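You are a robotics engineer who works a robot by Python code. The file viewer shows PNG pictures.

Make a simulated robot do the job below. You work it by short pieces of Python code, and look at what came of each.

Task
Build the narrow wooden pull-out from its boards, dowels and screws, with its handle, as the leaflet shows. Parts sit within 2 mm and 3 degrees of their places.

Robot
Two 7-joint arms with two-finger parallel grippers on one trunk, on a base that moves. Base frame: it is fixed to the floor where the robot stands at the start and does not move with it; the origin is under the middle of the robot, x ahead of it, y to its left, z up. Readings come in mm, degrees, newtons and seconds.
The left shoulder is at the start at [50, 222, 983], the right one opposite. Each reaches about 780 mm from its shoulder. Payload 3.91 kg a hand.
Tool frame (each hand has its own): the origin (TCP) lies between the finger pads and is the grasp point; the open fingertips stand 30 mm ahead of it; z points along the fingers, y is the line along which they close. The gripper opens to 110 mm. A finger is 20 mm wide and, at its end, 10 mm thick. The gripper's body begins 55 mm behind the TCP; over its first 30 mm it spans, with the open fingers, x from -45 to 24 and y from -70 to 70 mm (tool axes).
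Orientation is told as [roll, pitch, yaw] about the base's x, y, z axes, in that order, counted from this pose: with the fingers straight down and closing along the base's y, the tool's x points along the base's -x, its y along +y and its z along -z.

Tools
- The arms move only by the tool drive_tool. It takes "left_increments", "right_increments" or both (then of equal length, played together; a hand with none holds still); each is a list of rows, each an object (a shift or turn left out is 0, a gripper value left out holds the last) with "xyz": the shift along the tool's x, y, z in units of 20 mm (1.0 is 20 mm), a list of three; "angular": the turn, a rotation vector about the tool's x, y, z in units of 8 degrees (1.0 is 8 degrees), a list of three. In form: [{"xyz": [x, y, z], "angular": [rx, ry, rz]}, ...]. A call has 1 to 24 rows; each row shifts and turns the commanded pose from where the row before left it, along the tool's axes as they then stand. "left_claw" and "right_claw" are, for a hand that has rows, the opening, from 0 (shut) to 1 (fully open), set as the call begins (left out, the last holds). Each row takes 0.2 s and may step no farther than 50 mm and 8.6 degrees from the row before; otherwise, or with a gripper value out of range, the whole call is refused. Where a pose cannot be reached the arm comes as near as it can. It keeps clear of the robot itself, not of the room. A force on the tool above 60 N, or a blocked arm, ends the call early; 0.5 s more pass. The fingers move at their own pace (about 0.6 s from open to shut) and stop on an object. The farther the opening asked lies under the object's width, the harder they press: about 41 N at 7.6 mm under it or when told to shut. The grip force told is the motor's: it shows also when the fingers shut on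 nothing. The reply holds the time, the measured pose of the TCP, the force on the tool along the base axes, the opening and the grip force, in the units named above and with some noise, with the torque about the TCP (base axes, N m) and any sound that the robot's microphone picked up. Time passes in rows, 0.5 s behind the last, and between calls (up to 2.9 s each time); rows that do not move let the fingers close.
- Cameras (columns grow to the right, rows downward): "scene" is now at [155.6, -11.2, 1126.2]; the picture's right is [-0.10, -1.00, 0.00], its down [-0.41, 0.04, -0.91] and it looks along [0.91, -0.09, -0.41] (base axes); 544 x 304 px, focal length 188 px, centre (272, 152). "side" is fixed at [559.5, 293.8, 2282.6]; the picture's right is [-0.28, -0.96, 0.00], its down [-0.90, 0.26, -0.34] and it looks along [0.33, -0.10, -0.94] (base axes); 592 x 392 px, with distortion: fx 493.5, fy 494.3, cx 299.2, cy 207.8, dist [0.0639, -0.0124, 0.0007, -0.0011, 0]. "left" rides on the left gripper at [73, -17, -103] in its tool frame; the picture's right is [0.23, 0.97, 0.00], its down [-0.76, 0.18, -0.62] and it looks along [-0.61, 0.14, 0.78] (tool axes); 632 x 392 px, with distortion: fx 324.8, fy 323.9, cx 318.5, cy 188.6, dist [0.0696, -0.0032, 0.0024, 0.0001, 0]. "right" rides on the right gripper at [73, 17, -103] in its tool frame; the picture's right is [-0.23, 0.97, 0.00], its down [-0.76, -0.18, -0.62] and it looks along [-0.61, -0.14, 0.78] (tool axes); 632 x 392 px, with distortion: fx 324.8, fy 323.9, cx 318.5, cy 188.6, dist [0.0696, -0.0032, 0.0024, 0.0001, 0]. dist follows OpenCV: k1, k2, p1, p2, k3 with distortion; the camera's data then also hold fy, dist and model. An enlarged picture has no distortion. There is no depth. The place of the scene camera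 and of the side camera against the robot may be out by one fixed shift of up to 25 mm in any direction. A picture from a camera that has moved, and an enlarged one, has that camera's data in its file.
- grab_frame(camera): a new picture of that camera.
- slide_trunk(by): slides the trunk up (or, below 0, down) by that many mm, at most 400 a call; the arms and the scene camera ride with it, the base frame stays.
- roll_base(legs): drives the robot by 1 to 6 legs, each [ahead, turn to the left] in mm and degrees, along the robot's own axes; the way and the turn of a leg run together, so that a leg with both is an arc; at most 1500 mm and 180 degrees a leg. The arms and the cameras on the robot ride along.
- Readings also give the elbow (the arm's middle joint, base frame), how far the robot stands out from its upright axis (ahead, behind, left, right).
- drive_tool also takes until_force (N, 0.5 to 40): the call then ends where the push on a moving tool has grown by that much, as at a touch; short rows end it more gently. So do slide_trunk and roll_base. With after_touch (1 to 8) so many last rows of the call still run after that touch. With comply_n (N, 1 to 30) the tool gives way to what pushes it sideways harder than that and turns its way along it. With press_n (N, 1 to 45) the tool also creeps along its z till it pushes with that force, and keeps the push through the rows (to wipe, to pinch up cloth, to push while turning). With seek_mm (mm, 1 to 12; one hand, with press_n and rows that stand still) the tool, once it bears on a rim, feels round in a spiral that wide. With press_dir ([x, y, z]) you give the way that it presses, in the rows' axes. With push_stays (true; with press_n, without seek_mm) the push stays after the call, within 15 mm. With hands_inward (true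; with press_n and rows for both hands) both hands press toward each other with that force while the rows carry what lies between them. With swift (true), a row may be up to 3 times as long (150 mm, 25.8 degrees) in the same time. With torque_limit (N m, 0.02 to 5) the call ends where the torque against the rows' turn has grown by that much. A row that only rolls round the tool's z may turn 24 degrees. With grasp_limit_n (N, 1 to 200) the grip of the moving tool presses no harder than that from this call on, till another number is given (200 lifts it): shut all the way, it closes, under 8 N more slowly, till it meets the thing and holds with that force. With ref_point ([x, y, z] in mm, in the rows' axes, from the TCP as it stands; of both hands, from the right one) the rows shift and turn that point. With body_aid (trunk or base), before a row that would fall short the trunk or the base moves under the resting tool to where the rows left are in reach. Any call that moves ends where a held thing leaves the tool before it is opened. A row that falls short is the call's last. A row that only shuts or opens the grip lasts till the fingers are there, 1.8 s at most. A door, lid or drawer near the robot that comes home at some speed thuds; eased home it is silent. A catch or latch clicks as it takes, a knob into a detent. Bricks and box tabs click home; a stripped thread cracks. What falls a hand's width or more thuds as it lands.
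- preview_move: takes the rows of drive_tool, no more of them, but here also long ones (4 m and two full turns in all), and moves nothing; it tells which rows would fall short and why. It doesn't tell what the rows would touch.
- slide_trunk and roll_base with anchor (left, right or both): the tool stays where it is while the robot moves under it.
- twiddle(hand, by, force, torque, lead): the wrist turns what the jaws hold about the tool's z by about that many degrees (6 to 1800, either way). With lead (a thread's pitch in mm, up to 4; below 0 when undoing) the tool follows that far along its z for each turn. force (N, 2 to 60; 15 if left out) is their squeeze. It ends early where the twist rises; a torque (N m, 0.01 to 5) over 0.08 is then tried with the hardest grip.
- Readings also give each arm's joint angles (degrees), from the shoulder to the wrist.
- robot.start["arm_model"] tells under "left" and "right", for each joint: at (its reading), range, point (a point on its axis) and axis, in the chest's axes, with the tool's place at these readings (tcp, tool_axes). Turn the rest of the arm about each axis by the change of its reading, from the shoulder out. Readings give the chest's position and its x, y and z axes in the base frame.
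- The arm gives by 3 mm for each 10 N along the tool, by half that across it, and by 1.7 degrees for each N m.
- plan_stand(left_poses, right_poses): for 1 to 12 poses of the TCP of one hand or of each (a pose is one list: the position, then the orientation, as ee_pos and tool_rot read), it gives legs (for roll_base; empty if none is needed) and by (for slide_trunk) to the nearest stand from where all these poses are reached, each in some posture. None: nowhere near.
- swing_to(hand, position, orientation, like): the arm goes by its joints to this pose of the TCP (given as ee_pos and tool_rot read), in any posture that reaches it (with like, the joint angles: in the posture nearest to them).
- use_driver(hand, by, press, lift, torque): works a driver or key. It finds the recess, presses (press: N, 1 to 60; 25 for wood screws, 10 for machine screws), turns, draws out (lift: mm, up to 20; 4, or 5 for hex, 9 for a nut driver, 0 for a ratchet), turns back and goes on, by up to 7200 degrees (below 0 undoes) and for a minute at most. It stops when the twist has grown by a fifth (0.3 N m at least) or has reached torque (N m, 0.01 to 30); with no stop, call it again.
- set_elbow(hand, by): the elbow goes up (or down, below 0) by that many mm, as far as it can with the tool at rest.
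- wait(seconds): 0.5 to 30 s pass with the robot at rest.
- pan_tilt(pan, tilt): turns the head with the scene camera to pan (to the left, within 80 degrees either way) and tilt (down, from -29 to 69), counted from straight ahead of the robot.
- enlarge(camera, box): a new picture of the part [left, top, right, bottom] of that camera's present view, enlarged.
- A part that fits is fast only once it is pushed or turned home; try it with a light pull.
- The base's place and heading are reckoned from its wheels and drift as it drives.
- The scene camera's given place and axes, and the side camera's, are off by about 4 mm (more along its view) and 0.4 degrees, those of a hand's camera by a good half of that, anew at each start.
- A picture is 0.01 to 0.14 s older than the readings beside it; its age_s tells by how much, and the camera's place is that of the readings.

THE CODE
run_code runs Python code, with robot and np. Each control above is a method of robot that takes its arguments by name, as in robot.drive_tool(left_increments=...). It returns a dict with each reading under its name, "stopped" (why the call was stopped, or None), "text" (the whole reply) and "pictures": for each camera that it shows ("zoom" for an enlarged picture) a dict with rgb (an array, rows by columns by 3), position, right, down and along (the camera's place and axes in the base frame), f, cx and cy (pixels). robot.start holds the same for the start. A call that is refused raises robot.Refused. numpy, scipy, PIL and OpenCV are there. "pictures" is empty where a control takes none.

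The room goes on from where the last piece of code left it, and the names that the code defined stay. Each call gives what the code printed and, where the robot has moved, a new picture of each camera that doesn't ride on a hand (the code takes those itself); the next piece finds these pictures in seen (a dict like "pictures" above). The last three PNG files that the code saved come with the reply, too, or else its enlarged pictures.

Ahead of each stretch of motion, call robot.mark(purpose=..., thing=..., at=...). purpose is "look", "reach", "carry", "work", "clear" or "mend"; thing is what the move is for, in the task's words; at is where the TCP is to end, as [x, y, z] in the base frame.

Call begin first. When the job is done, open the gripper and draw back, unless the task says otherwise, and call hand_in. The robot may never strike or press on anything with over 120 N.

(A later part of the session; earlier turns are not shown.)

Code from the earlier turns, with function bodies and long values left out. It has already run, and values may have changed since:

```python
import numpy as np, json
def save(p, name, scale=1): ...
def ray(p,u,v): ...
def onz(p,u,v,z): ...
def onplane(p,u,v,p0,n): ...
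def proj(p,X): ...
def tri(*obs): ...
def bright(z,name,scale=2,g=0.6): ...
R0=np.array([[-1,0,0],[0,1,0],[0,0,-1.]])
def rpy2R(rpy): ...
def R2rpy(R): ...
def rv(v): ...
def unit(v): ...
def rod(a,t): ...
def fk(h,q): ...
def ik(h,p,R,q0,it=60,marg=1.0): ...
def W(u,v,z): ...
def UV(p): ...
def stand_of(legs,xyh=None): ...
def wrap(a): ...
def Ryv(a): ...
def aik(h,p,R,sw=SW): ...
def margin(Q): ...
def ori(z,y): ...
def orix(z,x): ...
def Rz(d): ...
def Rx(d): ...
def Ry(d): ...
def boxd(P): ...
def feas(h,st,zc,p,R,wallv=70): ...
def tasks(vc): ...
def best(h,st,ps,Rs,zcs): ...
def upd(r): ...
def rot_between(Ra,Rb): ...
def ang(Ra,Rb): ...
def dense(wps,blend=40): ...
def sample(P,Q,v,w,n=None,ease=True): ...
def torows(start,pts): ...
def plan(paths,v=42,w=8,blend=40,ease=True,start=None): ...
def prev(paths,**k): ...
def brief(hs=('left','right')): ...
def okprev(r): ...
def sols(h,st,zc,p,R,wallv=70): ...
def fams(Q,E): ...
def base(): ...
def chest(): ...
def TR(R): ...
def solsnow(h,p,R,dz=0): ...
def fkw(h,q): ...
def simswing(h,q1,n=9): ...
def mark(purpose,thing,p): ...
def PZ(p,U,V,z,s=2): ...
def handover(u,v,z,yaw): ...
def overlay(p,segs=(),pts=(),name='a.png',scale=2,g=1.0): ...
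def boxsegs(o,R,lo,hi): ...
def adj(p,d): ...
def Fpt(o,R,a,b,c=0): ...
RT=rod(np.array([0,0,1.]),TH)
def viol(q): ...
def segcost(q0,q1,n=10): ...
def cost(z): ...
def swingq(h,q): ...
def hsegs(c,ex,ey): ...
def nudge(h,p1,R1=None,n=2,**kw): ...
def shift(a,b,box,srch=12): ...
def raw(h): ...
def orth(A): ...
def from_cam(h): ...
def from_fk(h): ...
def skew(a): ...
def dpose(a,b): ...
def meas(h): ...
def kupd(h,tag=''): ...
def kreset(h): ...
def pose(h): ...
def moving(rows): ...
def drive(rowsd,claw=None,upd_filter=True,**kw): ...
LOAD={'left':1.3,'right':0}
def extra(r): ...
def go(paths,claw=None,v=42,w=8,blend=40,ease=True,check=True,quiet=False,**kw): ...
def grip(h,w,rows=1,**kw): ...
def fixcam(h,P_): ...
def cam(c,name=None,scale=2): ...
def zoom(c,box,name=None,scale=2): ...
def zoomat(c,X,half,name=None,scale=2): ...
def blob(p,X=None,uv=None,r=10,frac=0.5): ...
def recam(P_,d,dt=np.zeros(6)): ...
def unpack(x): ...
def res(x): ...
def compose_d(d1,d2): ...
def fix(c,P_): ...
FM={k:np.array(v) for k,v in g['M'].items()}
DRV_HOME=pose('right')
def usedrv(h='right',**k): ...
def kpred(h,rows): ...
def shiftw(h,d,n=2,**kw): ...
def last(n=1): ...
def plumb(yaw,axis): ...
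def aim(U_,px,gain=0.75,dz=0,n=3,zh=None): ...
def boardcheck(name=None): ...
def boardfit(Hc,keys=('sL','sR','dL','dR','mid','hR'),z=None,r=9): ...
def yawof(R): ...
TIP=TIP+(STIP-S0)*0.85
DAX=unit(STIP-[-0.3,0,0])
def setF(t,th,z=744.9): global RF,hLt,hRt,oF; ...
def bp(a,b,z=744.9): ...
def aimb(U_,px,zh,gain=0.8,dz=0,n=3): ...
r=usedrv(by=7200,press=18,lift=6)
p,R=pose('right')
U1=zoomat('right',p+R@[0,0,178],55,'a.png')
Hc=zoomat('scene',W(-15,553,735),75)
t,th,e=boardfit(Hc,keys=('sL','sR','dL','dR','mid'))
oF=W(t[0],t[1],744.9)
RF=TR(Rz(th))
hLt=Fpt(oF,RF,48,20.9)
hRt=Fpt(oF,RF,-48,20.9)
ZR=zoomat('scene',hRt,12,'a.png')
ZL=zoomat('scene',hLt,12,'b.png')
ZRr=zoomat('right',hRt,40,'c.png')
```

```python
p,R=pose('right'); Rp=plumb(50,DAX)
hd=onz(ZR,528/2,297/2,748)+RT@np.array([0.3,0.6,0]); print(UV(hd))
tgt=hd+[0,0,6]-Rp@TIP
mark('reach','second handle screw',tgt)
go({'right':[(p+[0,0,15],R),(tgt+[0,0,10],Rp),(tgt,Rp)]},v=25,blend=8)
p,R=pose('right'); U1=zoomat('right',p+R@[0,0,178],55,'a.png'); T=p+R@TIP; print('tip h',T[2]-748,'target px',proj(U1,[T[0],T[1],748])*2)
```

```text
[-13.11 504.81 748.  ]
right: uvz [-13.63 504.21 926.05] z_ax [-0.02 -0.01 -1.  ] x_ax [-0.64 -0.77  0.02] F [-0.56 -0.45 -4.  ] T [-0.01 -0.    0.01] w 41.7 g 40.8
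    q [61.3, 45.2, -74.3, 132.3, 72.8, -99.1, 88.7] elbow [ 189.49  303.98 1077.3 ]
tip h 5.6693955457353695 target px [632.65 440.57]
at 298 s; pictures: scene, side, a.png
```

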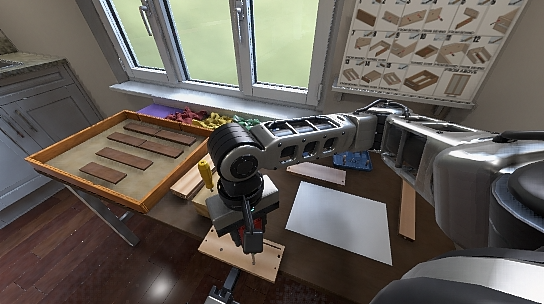

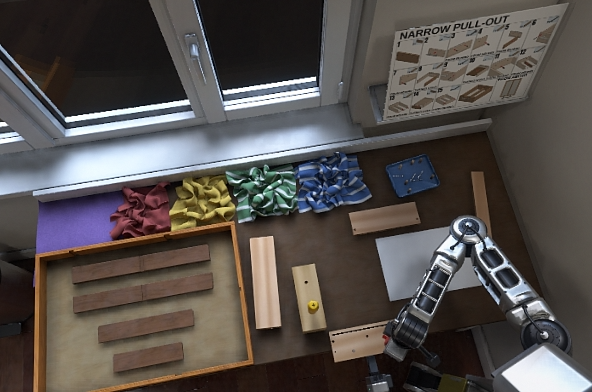

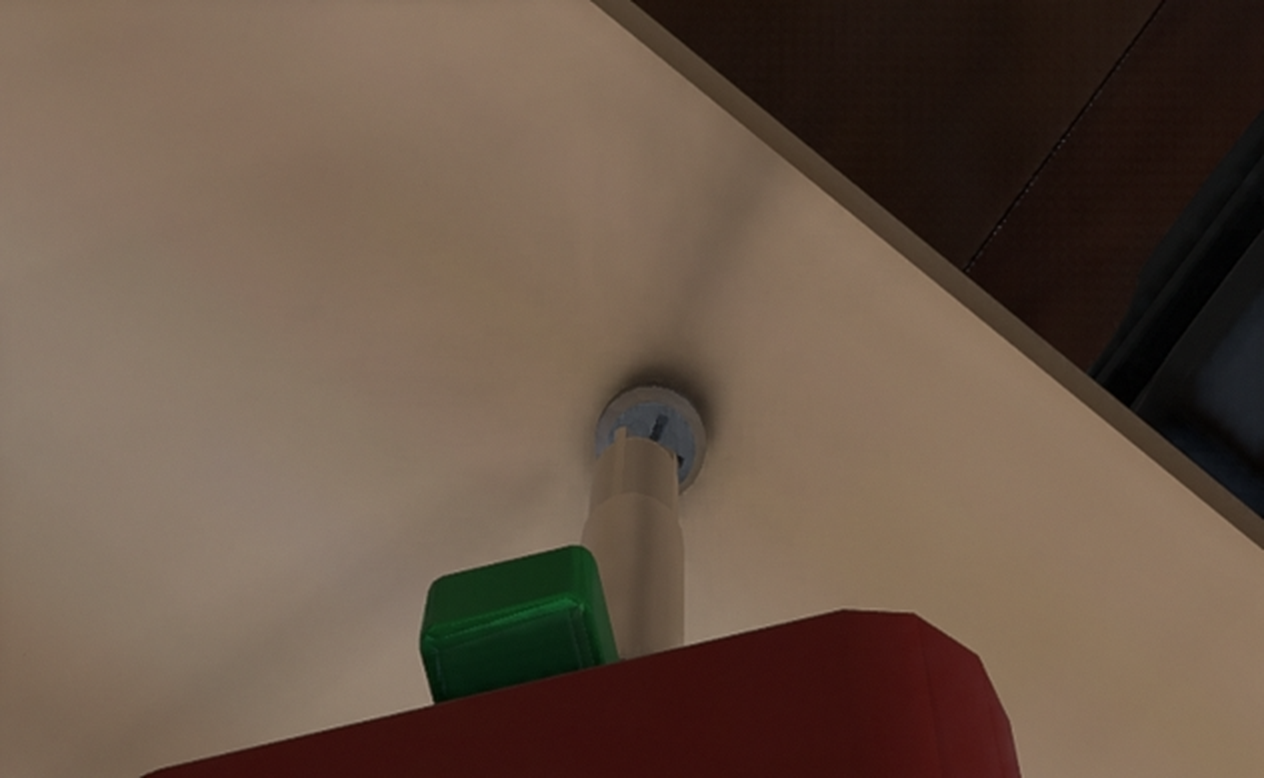

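```python
p,R=pose('right'); mark('work','second handle screw',p+[0,0,-7])
r=usedrv(by=7200,press=18,lift=6)
p,R=pose('right'); print('bit tip h',(p+R@TIP)[2]-hRt[2])
U1=zoomat('right',p+R@[0,0,178],55,'a.png'); Hc=zoomat('scene',W(-12,550,745),45,'b.png'); brief()
```

```text
>> turned: 0.0
  >> stopped: the driver has come to a stand: the screw is home, or wants a harder push
stopped: the driver has come to a stand: the screw is home, or wants a harder push t 318.7
right: uvz [-10.6  507.1  919.12] z_ax [-0.03 -0.02 -1.  ] x_ax [-0.62 -0.78  0.04] F [ 0.48 -0.86 -3.2 ] T [0.02 0.01 0.  ] w 41.7 g 40.8
    q [60.5, 45.1, -74.4, 130.5, 72.5, -98.4, 85.5] elbow [ 193.89  300.98 1073.7 ]
bit tip h 1.8583266039023556
left: uvz [-35.08 550.47 699.42] z_ax [ 1.    0.02 -0.  ] x_ax [-0.02  1.    0.  ] F [ 0.17 -0.79  2.1 ] T [ 0.03 -0.07 -0.01] w 10.9 g 41.1
    q [26.1, 10.0, -104.2, 58.1, -111.0, -49.8, 64.3] elbow [-407.7   625.31  913.  ]
right: uvz [-10.6  507.1  919.12] z_ax [-0.03 -0.02 -1.  ] x_ax [-0.62 -0.78  0.04] F [ 0.48 -0.86 -3.2 ] T [0.02 0.01 0.  ] w 41.7 g 40.8
    q [60.5, 45.1, -74.4, 130.5, 72.5, -98.4, 85.5] elbow [ 193.89  300.98 1073.7 ]
at 319 s; pictures: scene, side, a.png, b.png
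```

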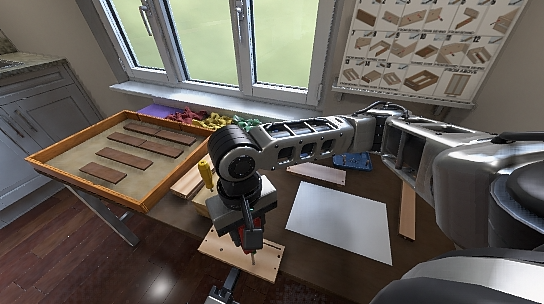

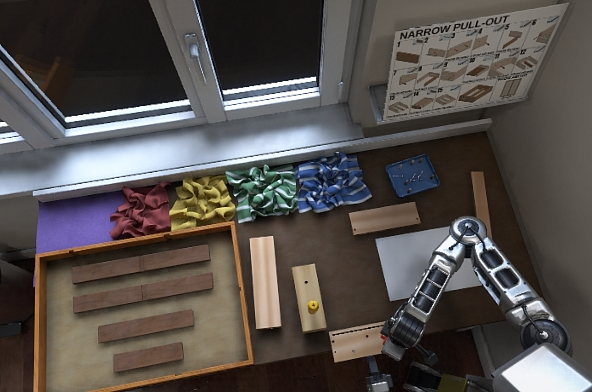

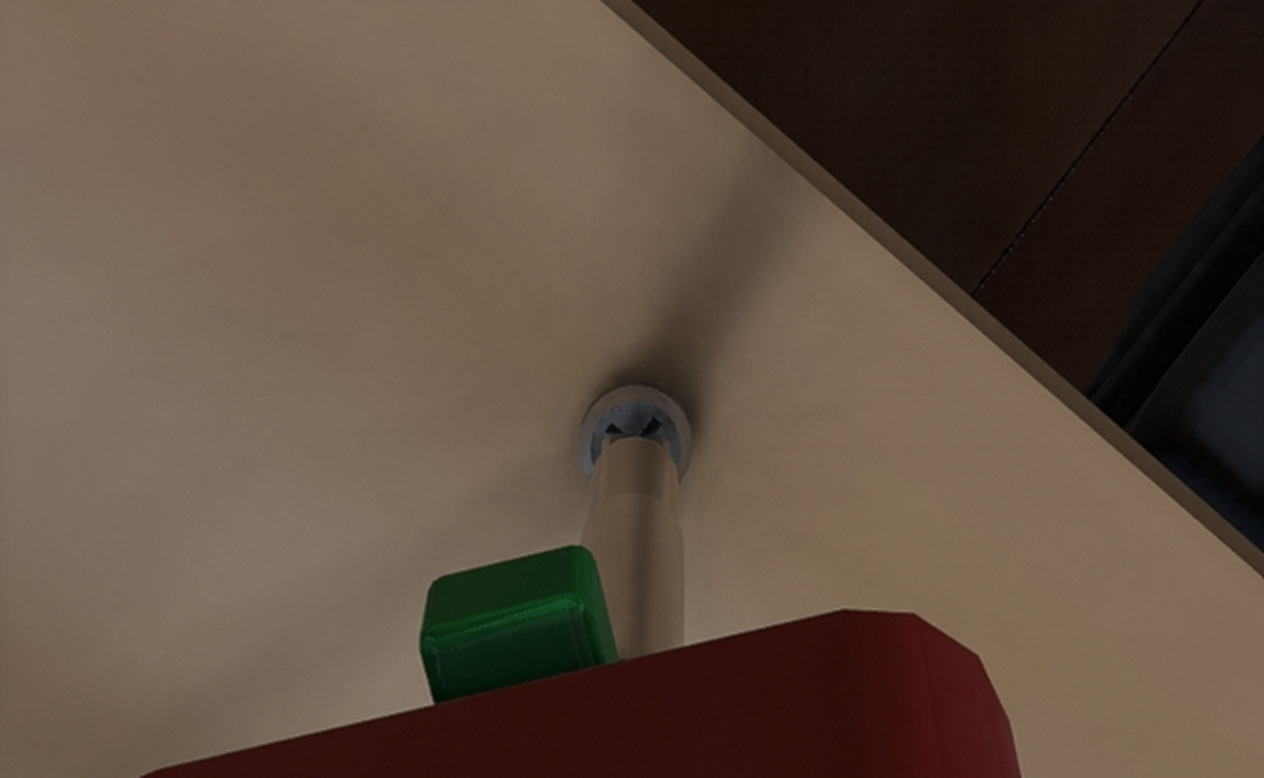

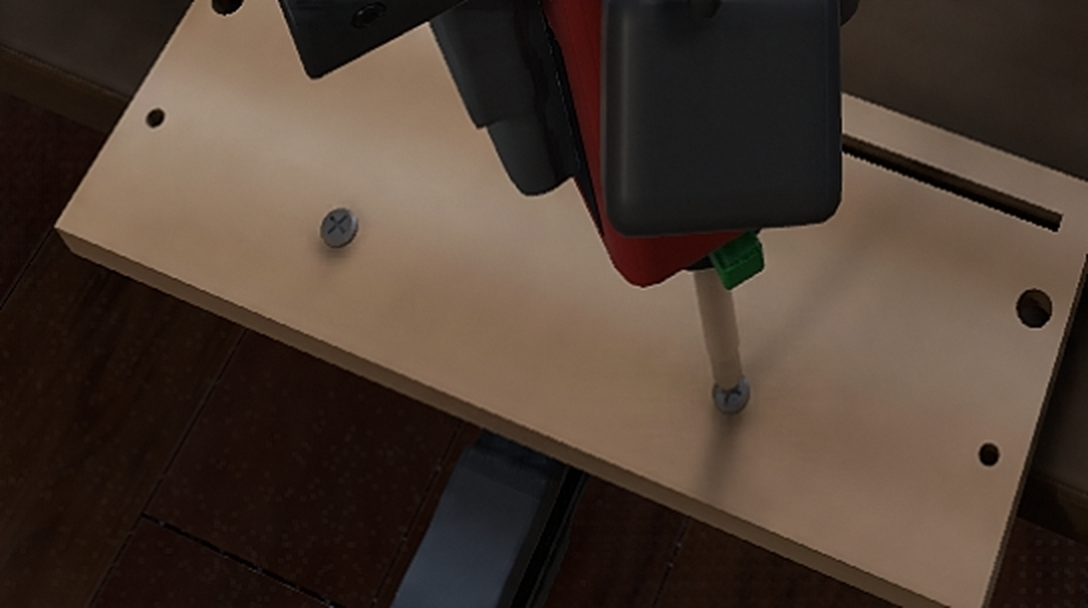

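```python
Hc=zoomat('scene',W(-15,553,735),75)
t,th,e=boardfit(Hc,keys=('sL','sR','dL','dR')); print(t,th,e)
oF=W(t[0],t[1],744.9); RF=TR(Rz(th)); hLt=Fpt(oF,RF,48,20.9); hRt=Fpt(oF,RF,-48,20.9)
ZR=zoomat('scene',hRt,12,'a.png'); ZL=zoomat('scene',hLt,12,'b.png')
for nm,Z,h in (('L',ZL,hLt),('R',ZR,hRt)):
    for dz in (0,3): print(nm,dz,proj(Z,h+[0,0,dz])*2)
ZS=zoomat('side',oF+RT@np.array([20,0,0]),40,'c.png')
```

```text
[-34.48 551.22] 0.7040010956317937 [0.26 0.15 0.22 0.13]
L 0 [543.32 303.61]
L 3 [537.12 288.38]
R 0 [544.23 303.53]
R 3 [541.9  289.23]
at 319 s; pictures: a.png, b.png, c.png
```

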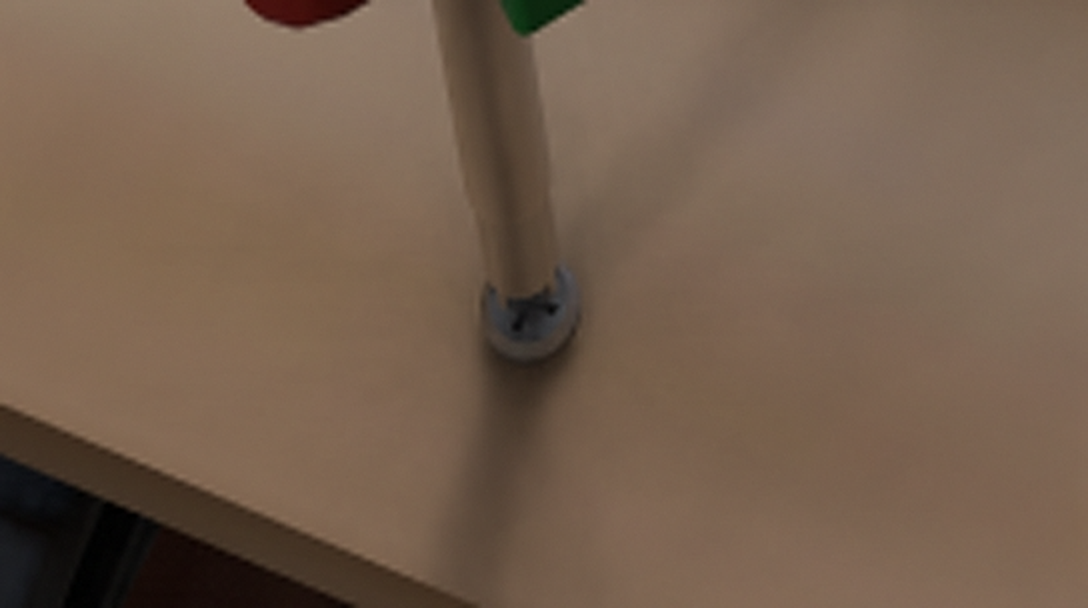

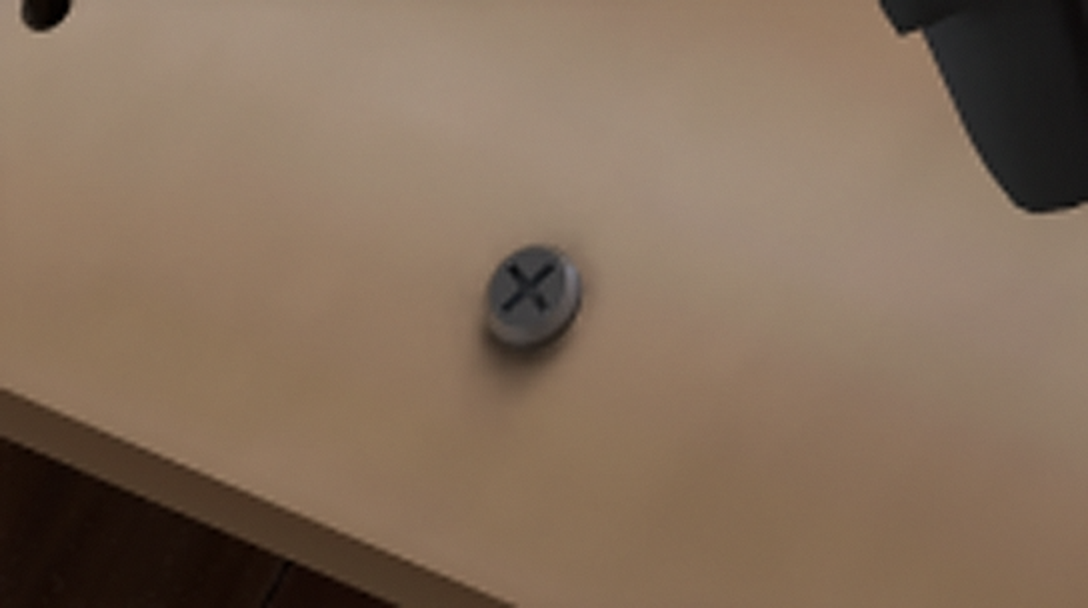

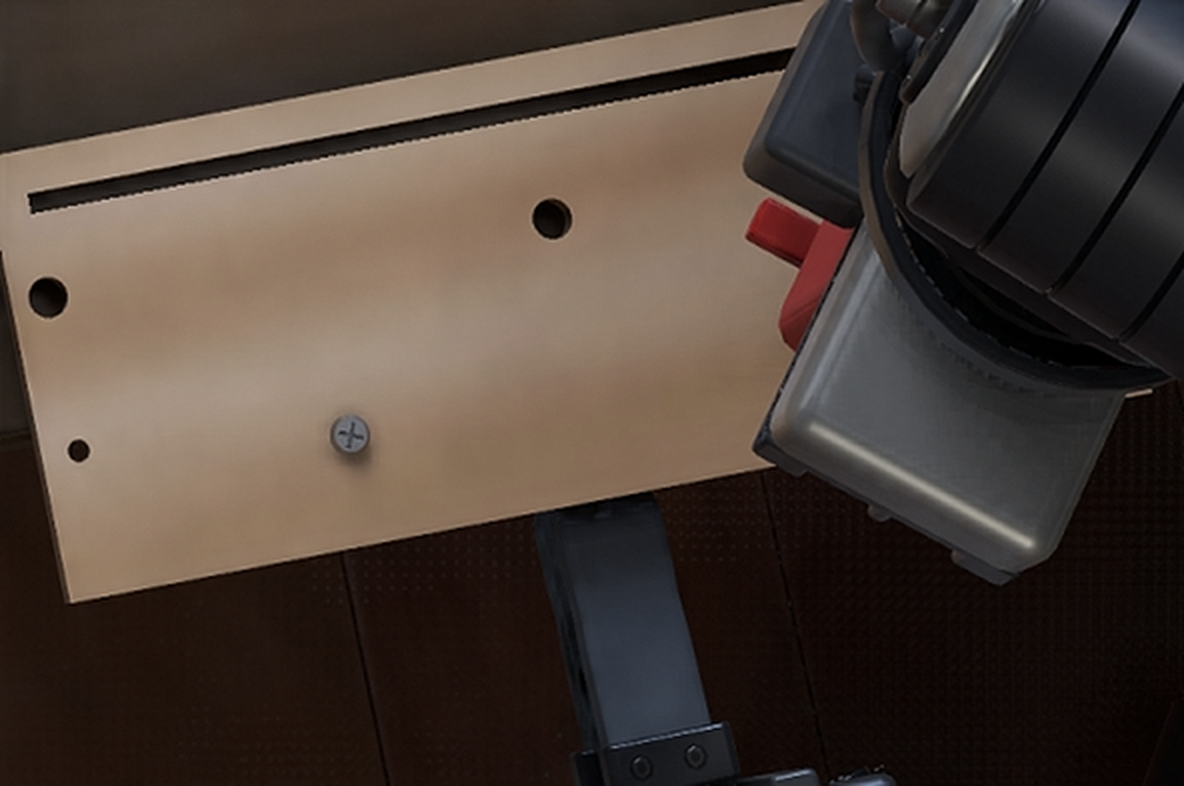

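```python
pts={'dL':(48,297.5),'sL':(78.5,450.5),'mid':(552,218.5)}
off=np.mean([onz(ZS,u/2,v/2,744.9)-Fpt(oF,RF,*FM[k]) for k,(u,v) in pts.items()],0); print(off)
ZS2=dict(ZS); ZS2['position']=np.array(ZS['position'])-off
X=tri((ZS2,350/2,435/2),(ZL,527/2,287/2)); print(X); X=X[0] if isinstance(X,tuple) else X
print(RF.T@(X-oF))
```

```text
[ 0.04 -0.08  0.  ]
(array([624.97, 115.71, 747.12]), [0.02, 0.02])
[20.92 49.17  2.22]
at 319 s; pictures: none, as the robot has not moved
```

```python
print(DRV_HOME)
p,R=pose('right'); Rp=plumb(90,DAX); hole=W(197.7,705.5,800)
tgt=hole+[0,0,14]-Rp@TIP
mark('carry','electric driver',tgt+[0,0,-78])
path=[(p+[0,0,40],R),(W(110,570,1000),plumb(70,DAX)),(W(190,670,1002),plumb(88,DAX)),(tgt,Rp)]
go({'right':path},v=36,blend=40)
p,R=pose('right'); U1=zoomat('right',p+R@[0,0,185],55,'a.png'); T=p+R@TIP; print('tip',UV(T),'target px',proj(U1,[T[0],T[1],800])*2)
Hc=zoomat('scene',hole,25,'b.png')
```

```text
(array([845.45, 202.27, 907.5 ]), array([[-0.09, -1.  , -0.01],
       [-1.  ,  0.09, -0.02],
       [ 0.02,  0.01, -1.  ]]))
right: uvz [196.54 704.43 986.02] z_ax [ 0.   -0.02 -1.  ] x_ax [ 0.   -1.    0.02] F [-0.32  0.17 -3.1 ] T [ 0.02 -0.05  0.01] w 41.7 g 40.8
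    q [80.8, 23.3, -70.2, 55.8, 73.6, -99.4, -4.5] elbow [ 156.75  421.82 1139.6 ]
tip [197.43 704.71 813.65] target px [634.39 438.32]
at 321 s; pictures: scene, side, a.png, b.png
```

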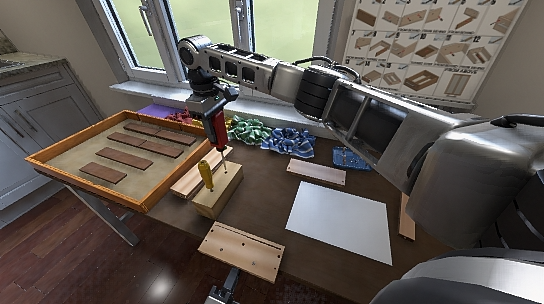

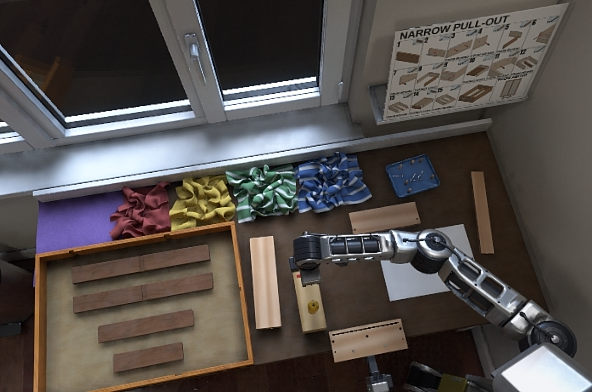

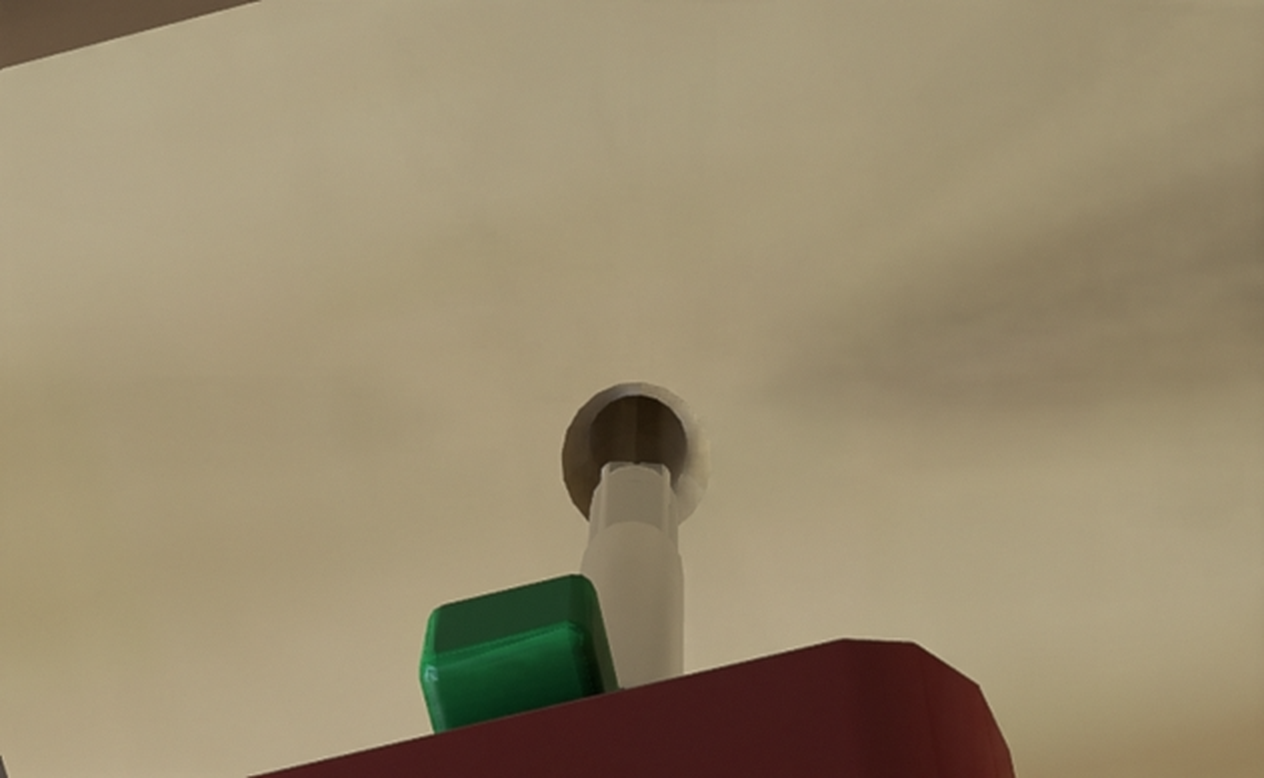

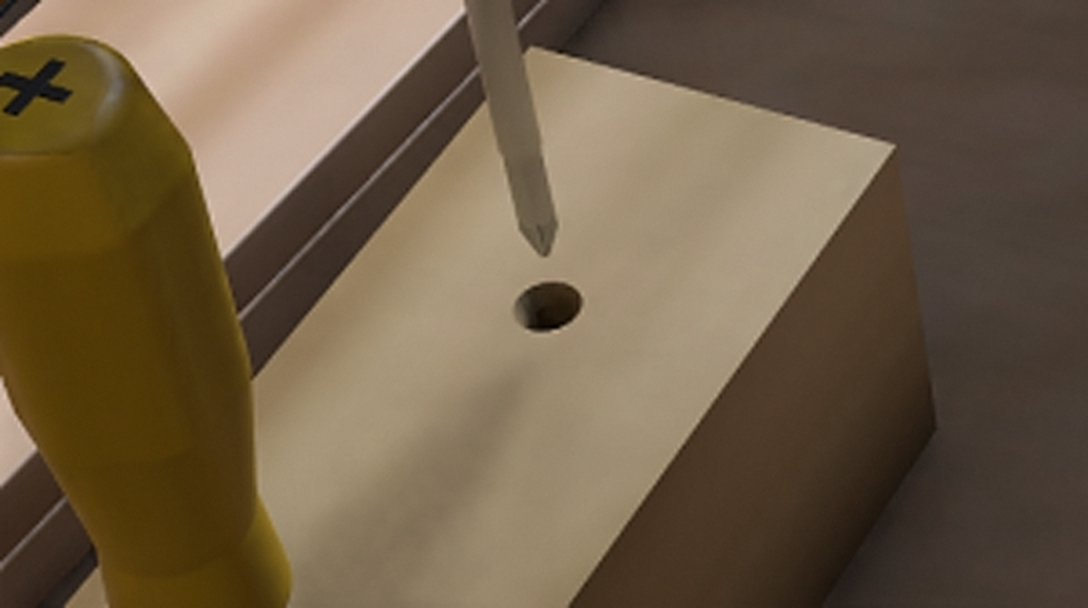

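```python
p,R=pose('right'); Xh=onz(U1,636/2,457/2,800); d=Xh-(p+R@TIP); print(UV(Xh),RT.T@d); d[2]=0; HOLE=Xh.copy()
rows=[{'xyz':list(R.T@(d*0.5+[0,0,-5])/20)}]*2+[{'xyz':list(R.T@np.array([0,0,-5.])/20)}]*15
rows=[{'xyz':[float(x) for x in r['xyz']]} for r in rows]
r=drive({'right':rows},until_force=5); brief(['right'])
Hc=zoomat('scene',hole+[0,0,50],50,'b.png')
```

```text
[197.61 705.99 800.  ] [  0.18   1.28 -13.65]
STOPPED stopped in row 17 (right hand): the force on the tool changed by as much as was asked; the
right: uvz [198.66 705.04 908.14] z_ax [-0.01 -0.01 -1.  ] x_ax [ 0.   -1.    0.01] F [ 0.42  0.84 -1.9 ] T [ 0.13  0.06 -0.03] w 41.7 g 40.5
    q [74.4, 22.5, -73.0, 52.3, 72.4, -90.2, -6.5] elbow [ 148.46  423.45 1106.4 ]
at 325 s; pictures: scene, side, b.png
```

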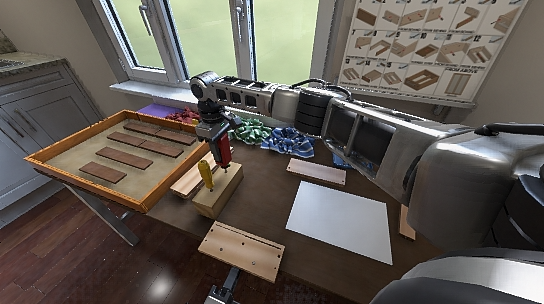

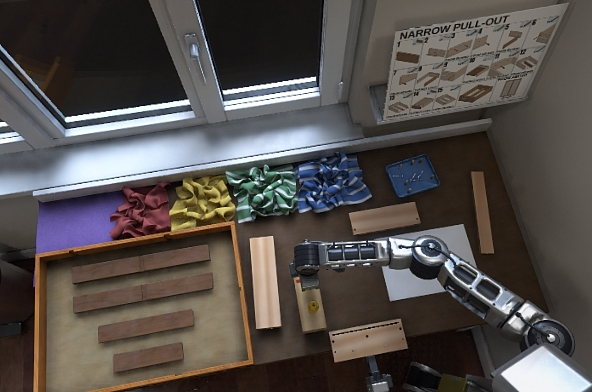

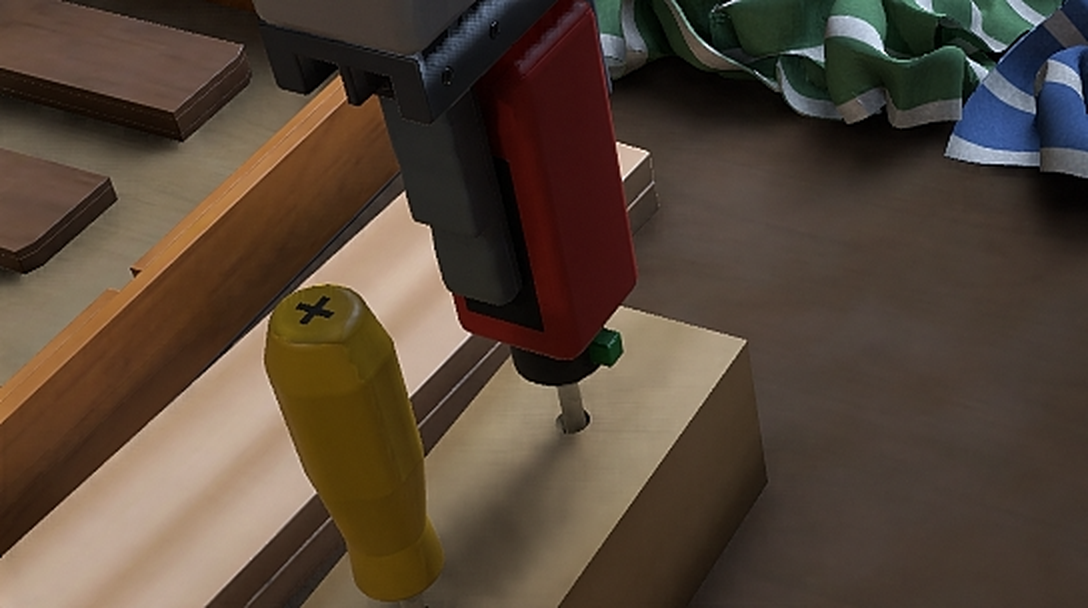

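```python
p,R=pose('right'); DRV2=(p.copy(),R.copy())
mark('clear','electric driver',p+[0,0,95])
grip('right',64,rows=2); LOAD['right']=0
Rd=TR(Ry(-20)@R0); G=np.array([0,0,24.])
d1=W(537,325,757)
pre=d1+[0,0,32]-Rd@G
path=[(p+[0,0,100],R),(W(300,520,985),TR(Rz(50)@Ry(-8)@R0)),(W(480,340,880),TR(Rz(5)@Ry(-20)@R0)),(pre,Rd)]
r=prev({'right':path}); print(r['text'][:400])
```

```text
right width 63.7 grip 0.1 F [ 0.22 -0.18  0.  ] T [-0.02 -0.   -0.01]
every row is in reach
at 326 s; pictures: scene, side
```

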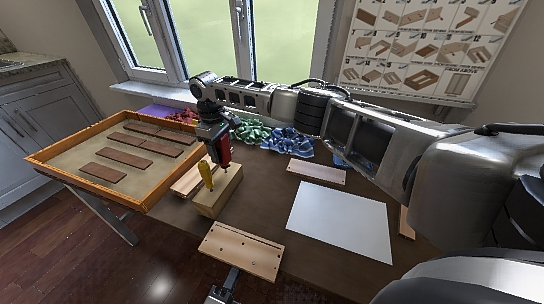

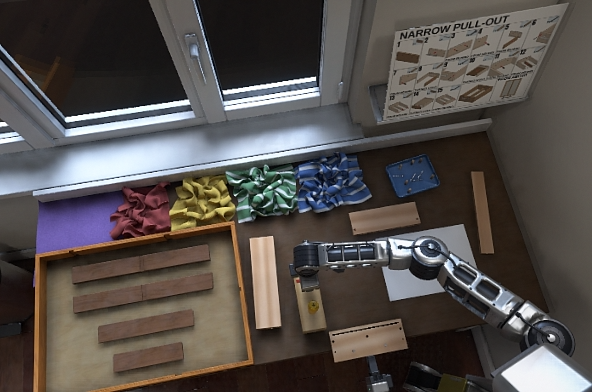

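```python
mark('reach','dowel',d1-Rd@G)
go({'right':path},v=42,blend=30)
U1=zoomat('right',W(537,325,762.5),110,'a.png'); U0=cam('right','b.png')
print(proj(U1,W(537,325,762.5))*2)
```

```text
right: uvz [528.29 325.07 813.65] z_ax [ 0.35 -0.01 -0.94] x_ax [-0.94 -0.   -0.35] F [ 0.04 -0.4   0.2 ] T [ 0.   -0.02 -0.04] w 63.7 g 0.0
    q [56.2, 55.2, -63.5, 23.3, 75.3, -53.5, 24.5] elbow [ 196.99  248.04 1082.4 ]
[630.92 384.71]
at 330 s; pictures: scene, side, a.png, b.png
```

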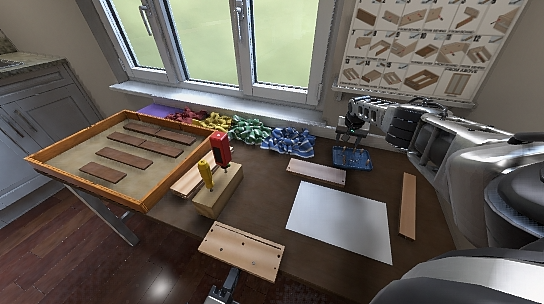

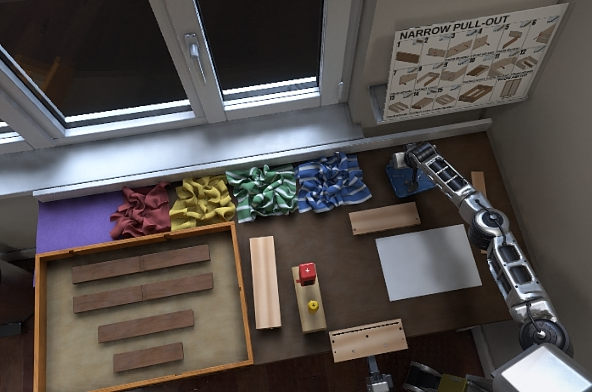

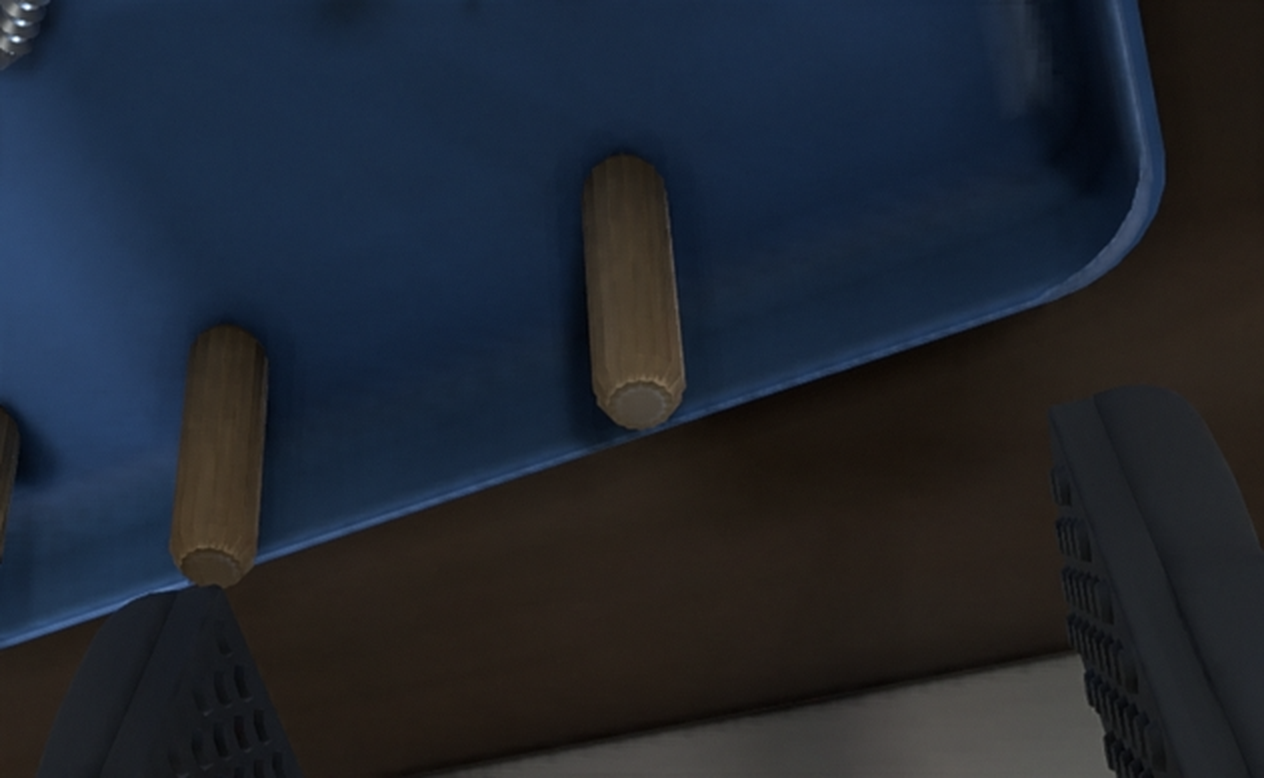

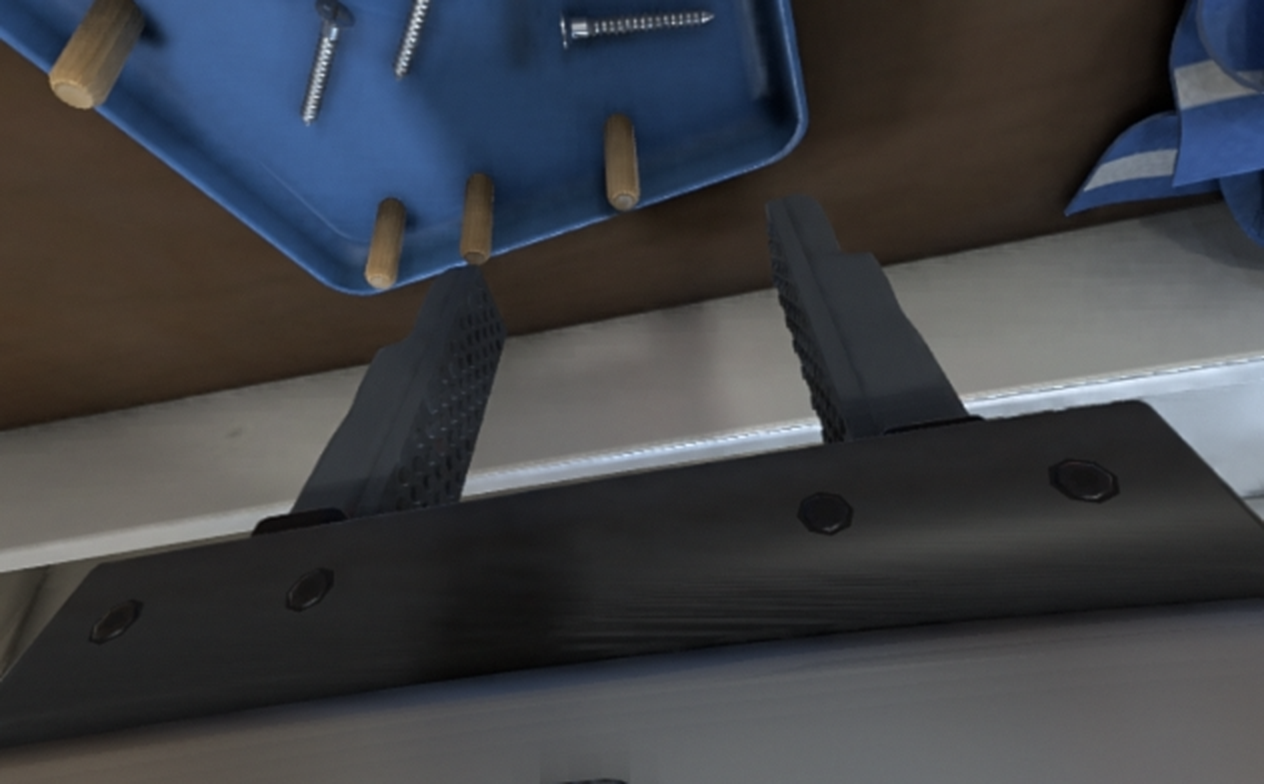

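```python
for z in (761,762.5,764): print(z,PZ(U1,641,404,z))
print('base',PZ(U1,624,186,735))
print('d2',PZ(U1,211,569,762.5))
Xd=onz(U1,641/2,404/2,763); tgt=np.array([Xd[0],Xd[1],757.5])-Rd@G
go({'right':[(tgt,Rd)]},claw={'right':24},v=7,quiet=False)
U1=zoomat('right',Xd,70,'a.png'); p,R=pose('right'); print(proj(U1,p+R@G)*2,proj(U1,Xd)*2)
```

```text
761 [540.75 325.09 761.  ]
762.5 [539.36 325.33 762.5 ]
764 [537.96 325.57 764.  ]
base [538.19 325.56 735.  ]
d2 [548.28 281.78 762.5 ]
PREVIEW: right hand would fall short: row 4, 7 (row 4: the arm is stretched; short by 4.0 mm and 0.0 degrees; the last pose is in reach with the trunk moved by -50.0 mm; with body_aid the robot looks for a place from which the rows are in reach)
Traceback (most recent call last):
  File "code125", line 5, in <module>
    go({'right':[(tgt,Rd)]},claw={'right':24},v=7,quiet=False)
    ~~^^^^^^^^^^^^^^^^^^^^^^^^^^^^^^^^^^^^^^^^^^^^^^^^^^^^^^^^
  File "code68", line 62, in go
    if not okprev(r): print('PREVIEW:',r['text']); raise RuntimeError('preview')
                                                   ^^^^^^^^^^^^^^^^^^^^^^^^^^^^^
RuntimeError: preview
at 330 s; pictures: scene, side
```

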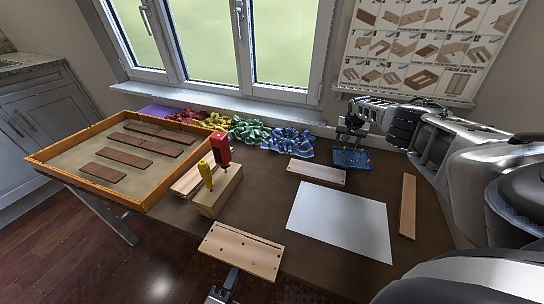

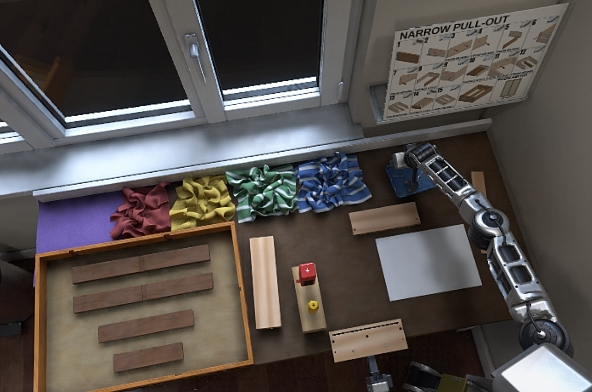

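```python
for tl in (25,28,31):
    Rd=TR(Ry(-tl)@R0); tgt=np.array([Xd[0],Xd[1],758])-Rd@G
    print(tl,prev({'right':[(tgt,Rd)]},v=7)['text'][:150])
```

```text
25 every row is in reach
28 every row is in reach
31 every row is in reach
at 330 s; pictures: scene, side
```

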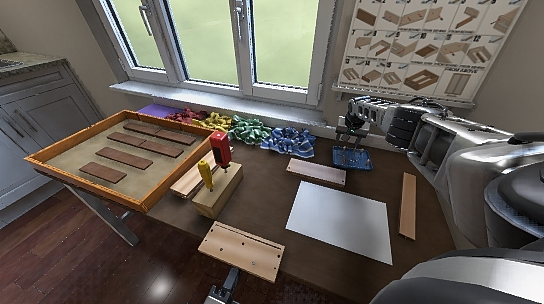

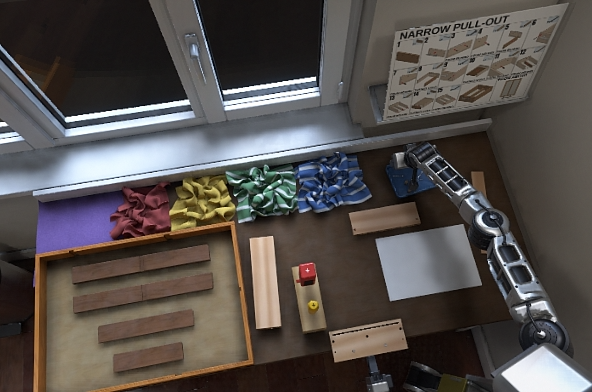

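```python
Rd=TR(Ry(-28)@R0); tgt=np.array([Xd[0],Xd[1],758])-Rd@G
mark('reach','dowel',tgt)
go({'right':[(tgt,Rd)]},claw={'right':24},v=7,w=2)
U1=zoomat('right',Xd-[0,0,10],70,'a.png'); p,R=pose('right'); print(proj(U1,p+R@G)*2,proj(U1,Xd)*2)
```

```text
right: uvz [526.39 324.72 782.06] z_ax [ 0.47  0.   -0.88] x_ax [-0.88  0.01 -0.47] F [-0.37  0.77  0.6 ] T [0. 0. 0.] w 23.8 g 0.0
    q [48.1, 57.8, -64.8, 32.5, 70.8, -42.1, 36.9] elbow [ 193.31  225.29 1068.3 ]
[629.94 506.88] [652.17 555.08]
at 332 s; pictures: scene, side, a.png
```

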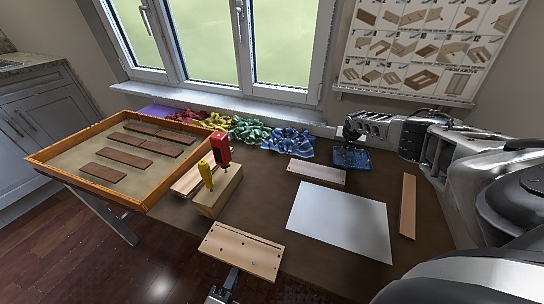

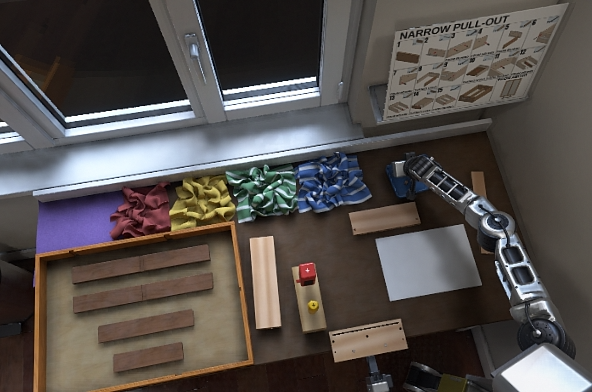

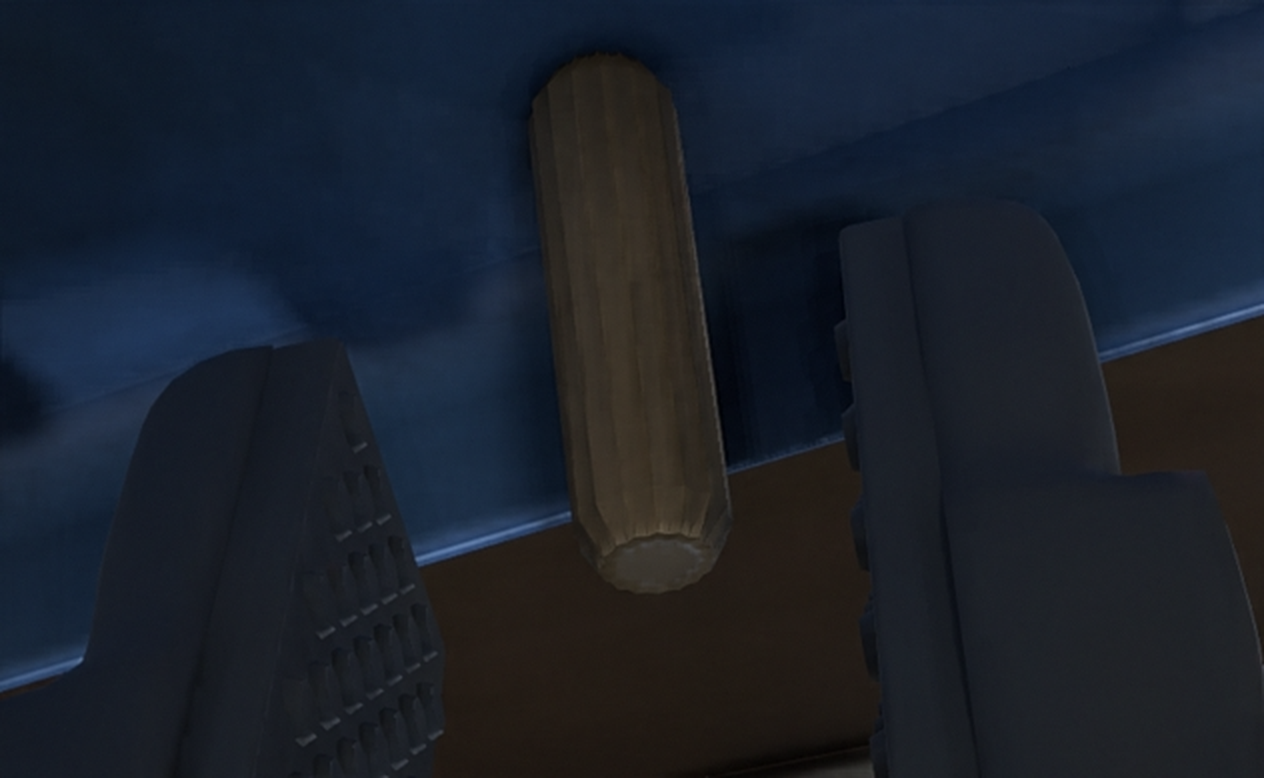

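```python
p,R=pose('right'); Xd=onz(U1,657/2,565/2,763); d=np.array([Xd[0],Xd[1],757.8])-(p+R@G); print(RT.T@d)
shiftw('right',d,2); grip('right',0,rows=2)
p,R=pose('right'); U1=zoomat('right',p+R@G,70,'a.png'); brief(['right'])
```

```text
[ 2.32  0.64 -3.03]
right width 6.1 grip 40.8 F [-0.18  0.89 -0.2 ] T [-0.01 -0.    0.02]
right: uvz [528.58 325.05 778.97] z_ax [ 0.47  0.   -0.88] x_ax [-0.88  0.01 -0.47] F [-0.18  0.89 -0.2 ] T [-0.01 -0.    0.02] w 6.1 g 40.8
    q [48.8, 56.1, -64.5, 29.4, 71.0, -41.7, 35.1] elbow [ 190.87  235.2  1065.3 ]
at 333 s; pictures: scene, side, a.png
```

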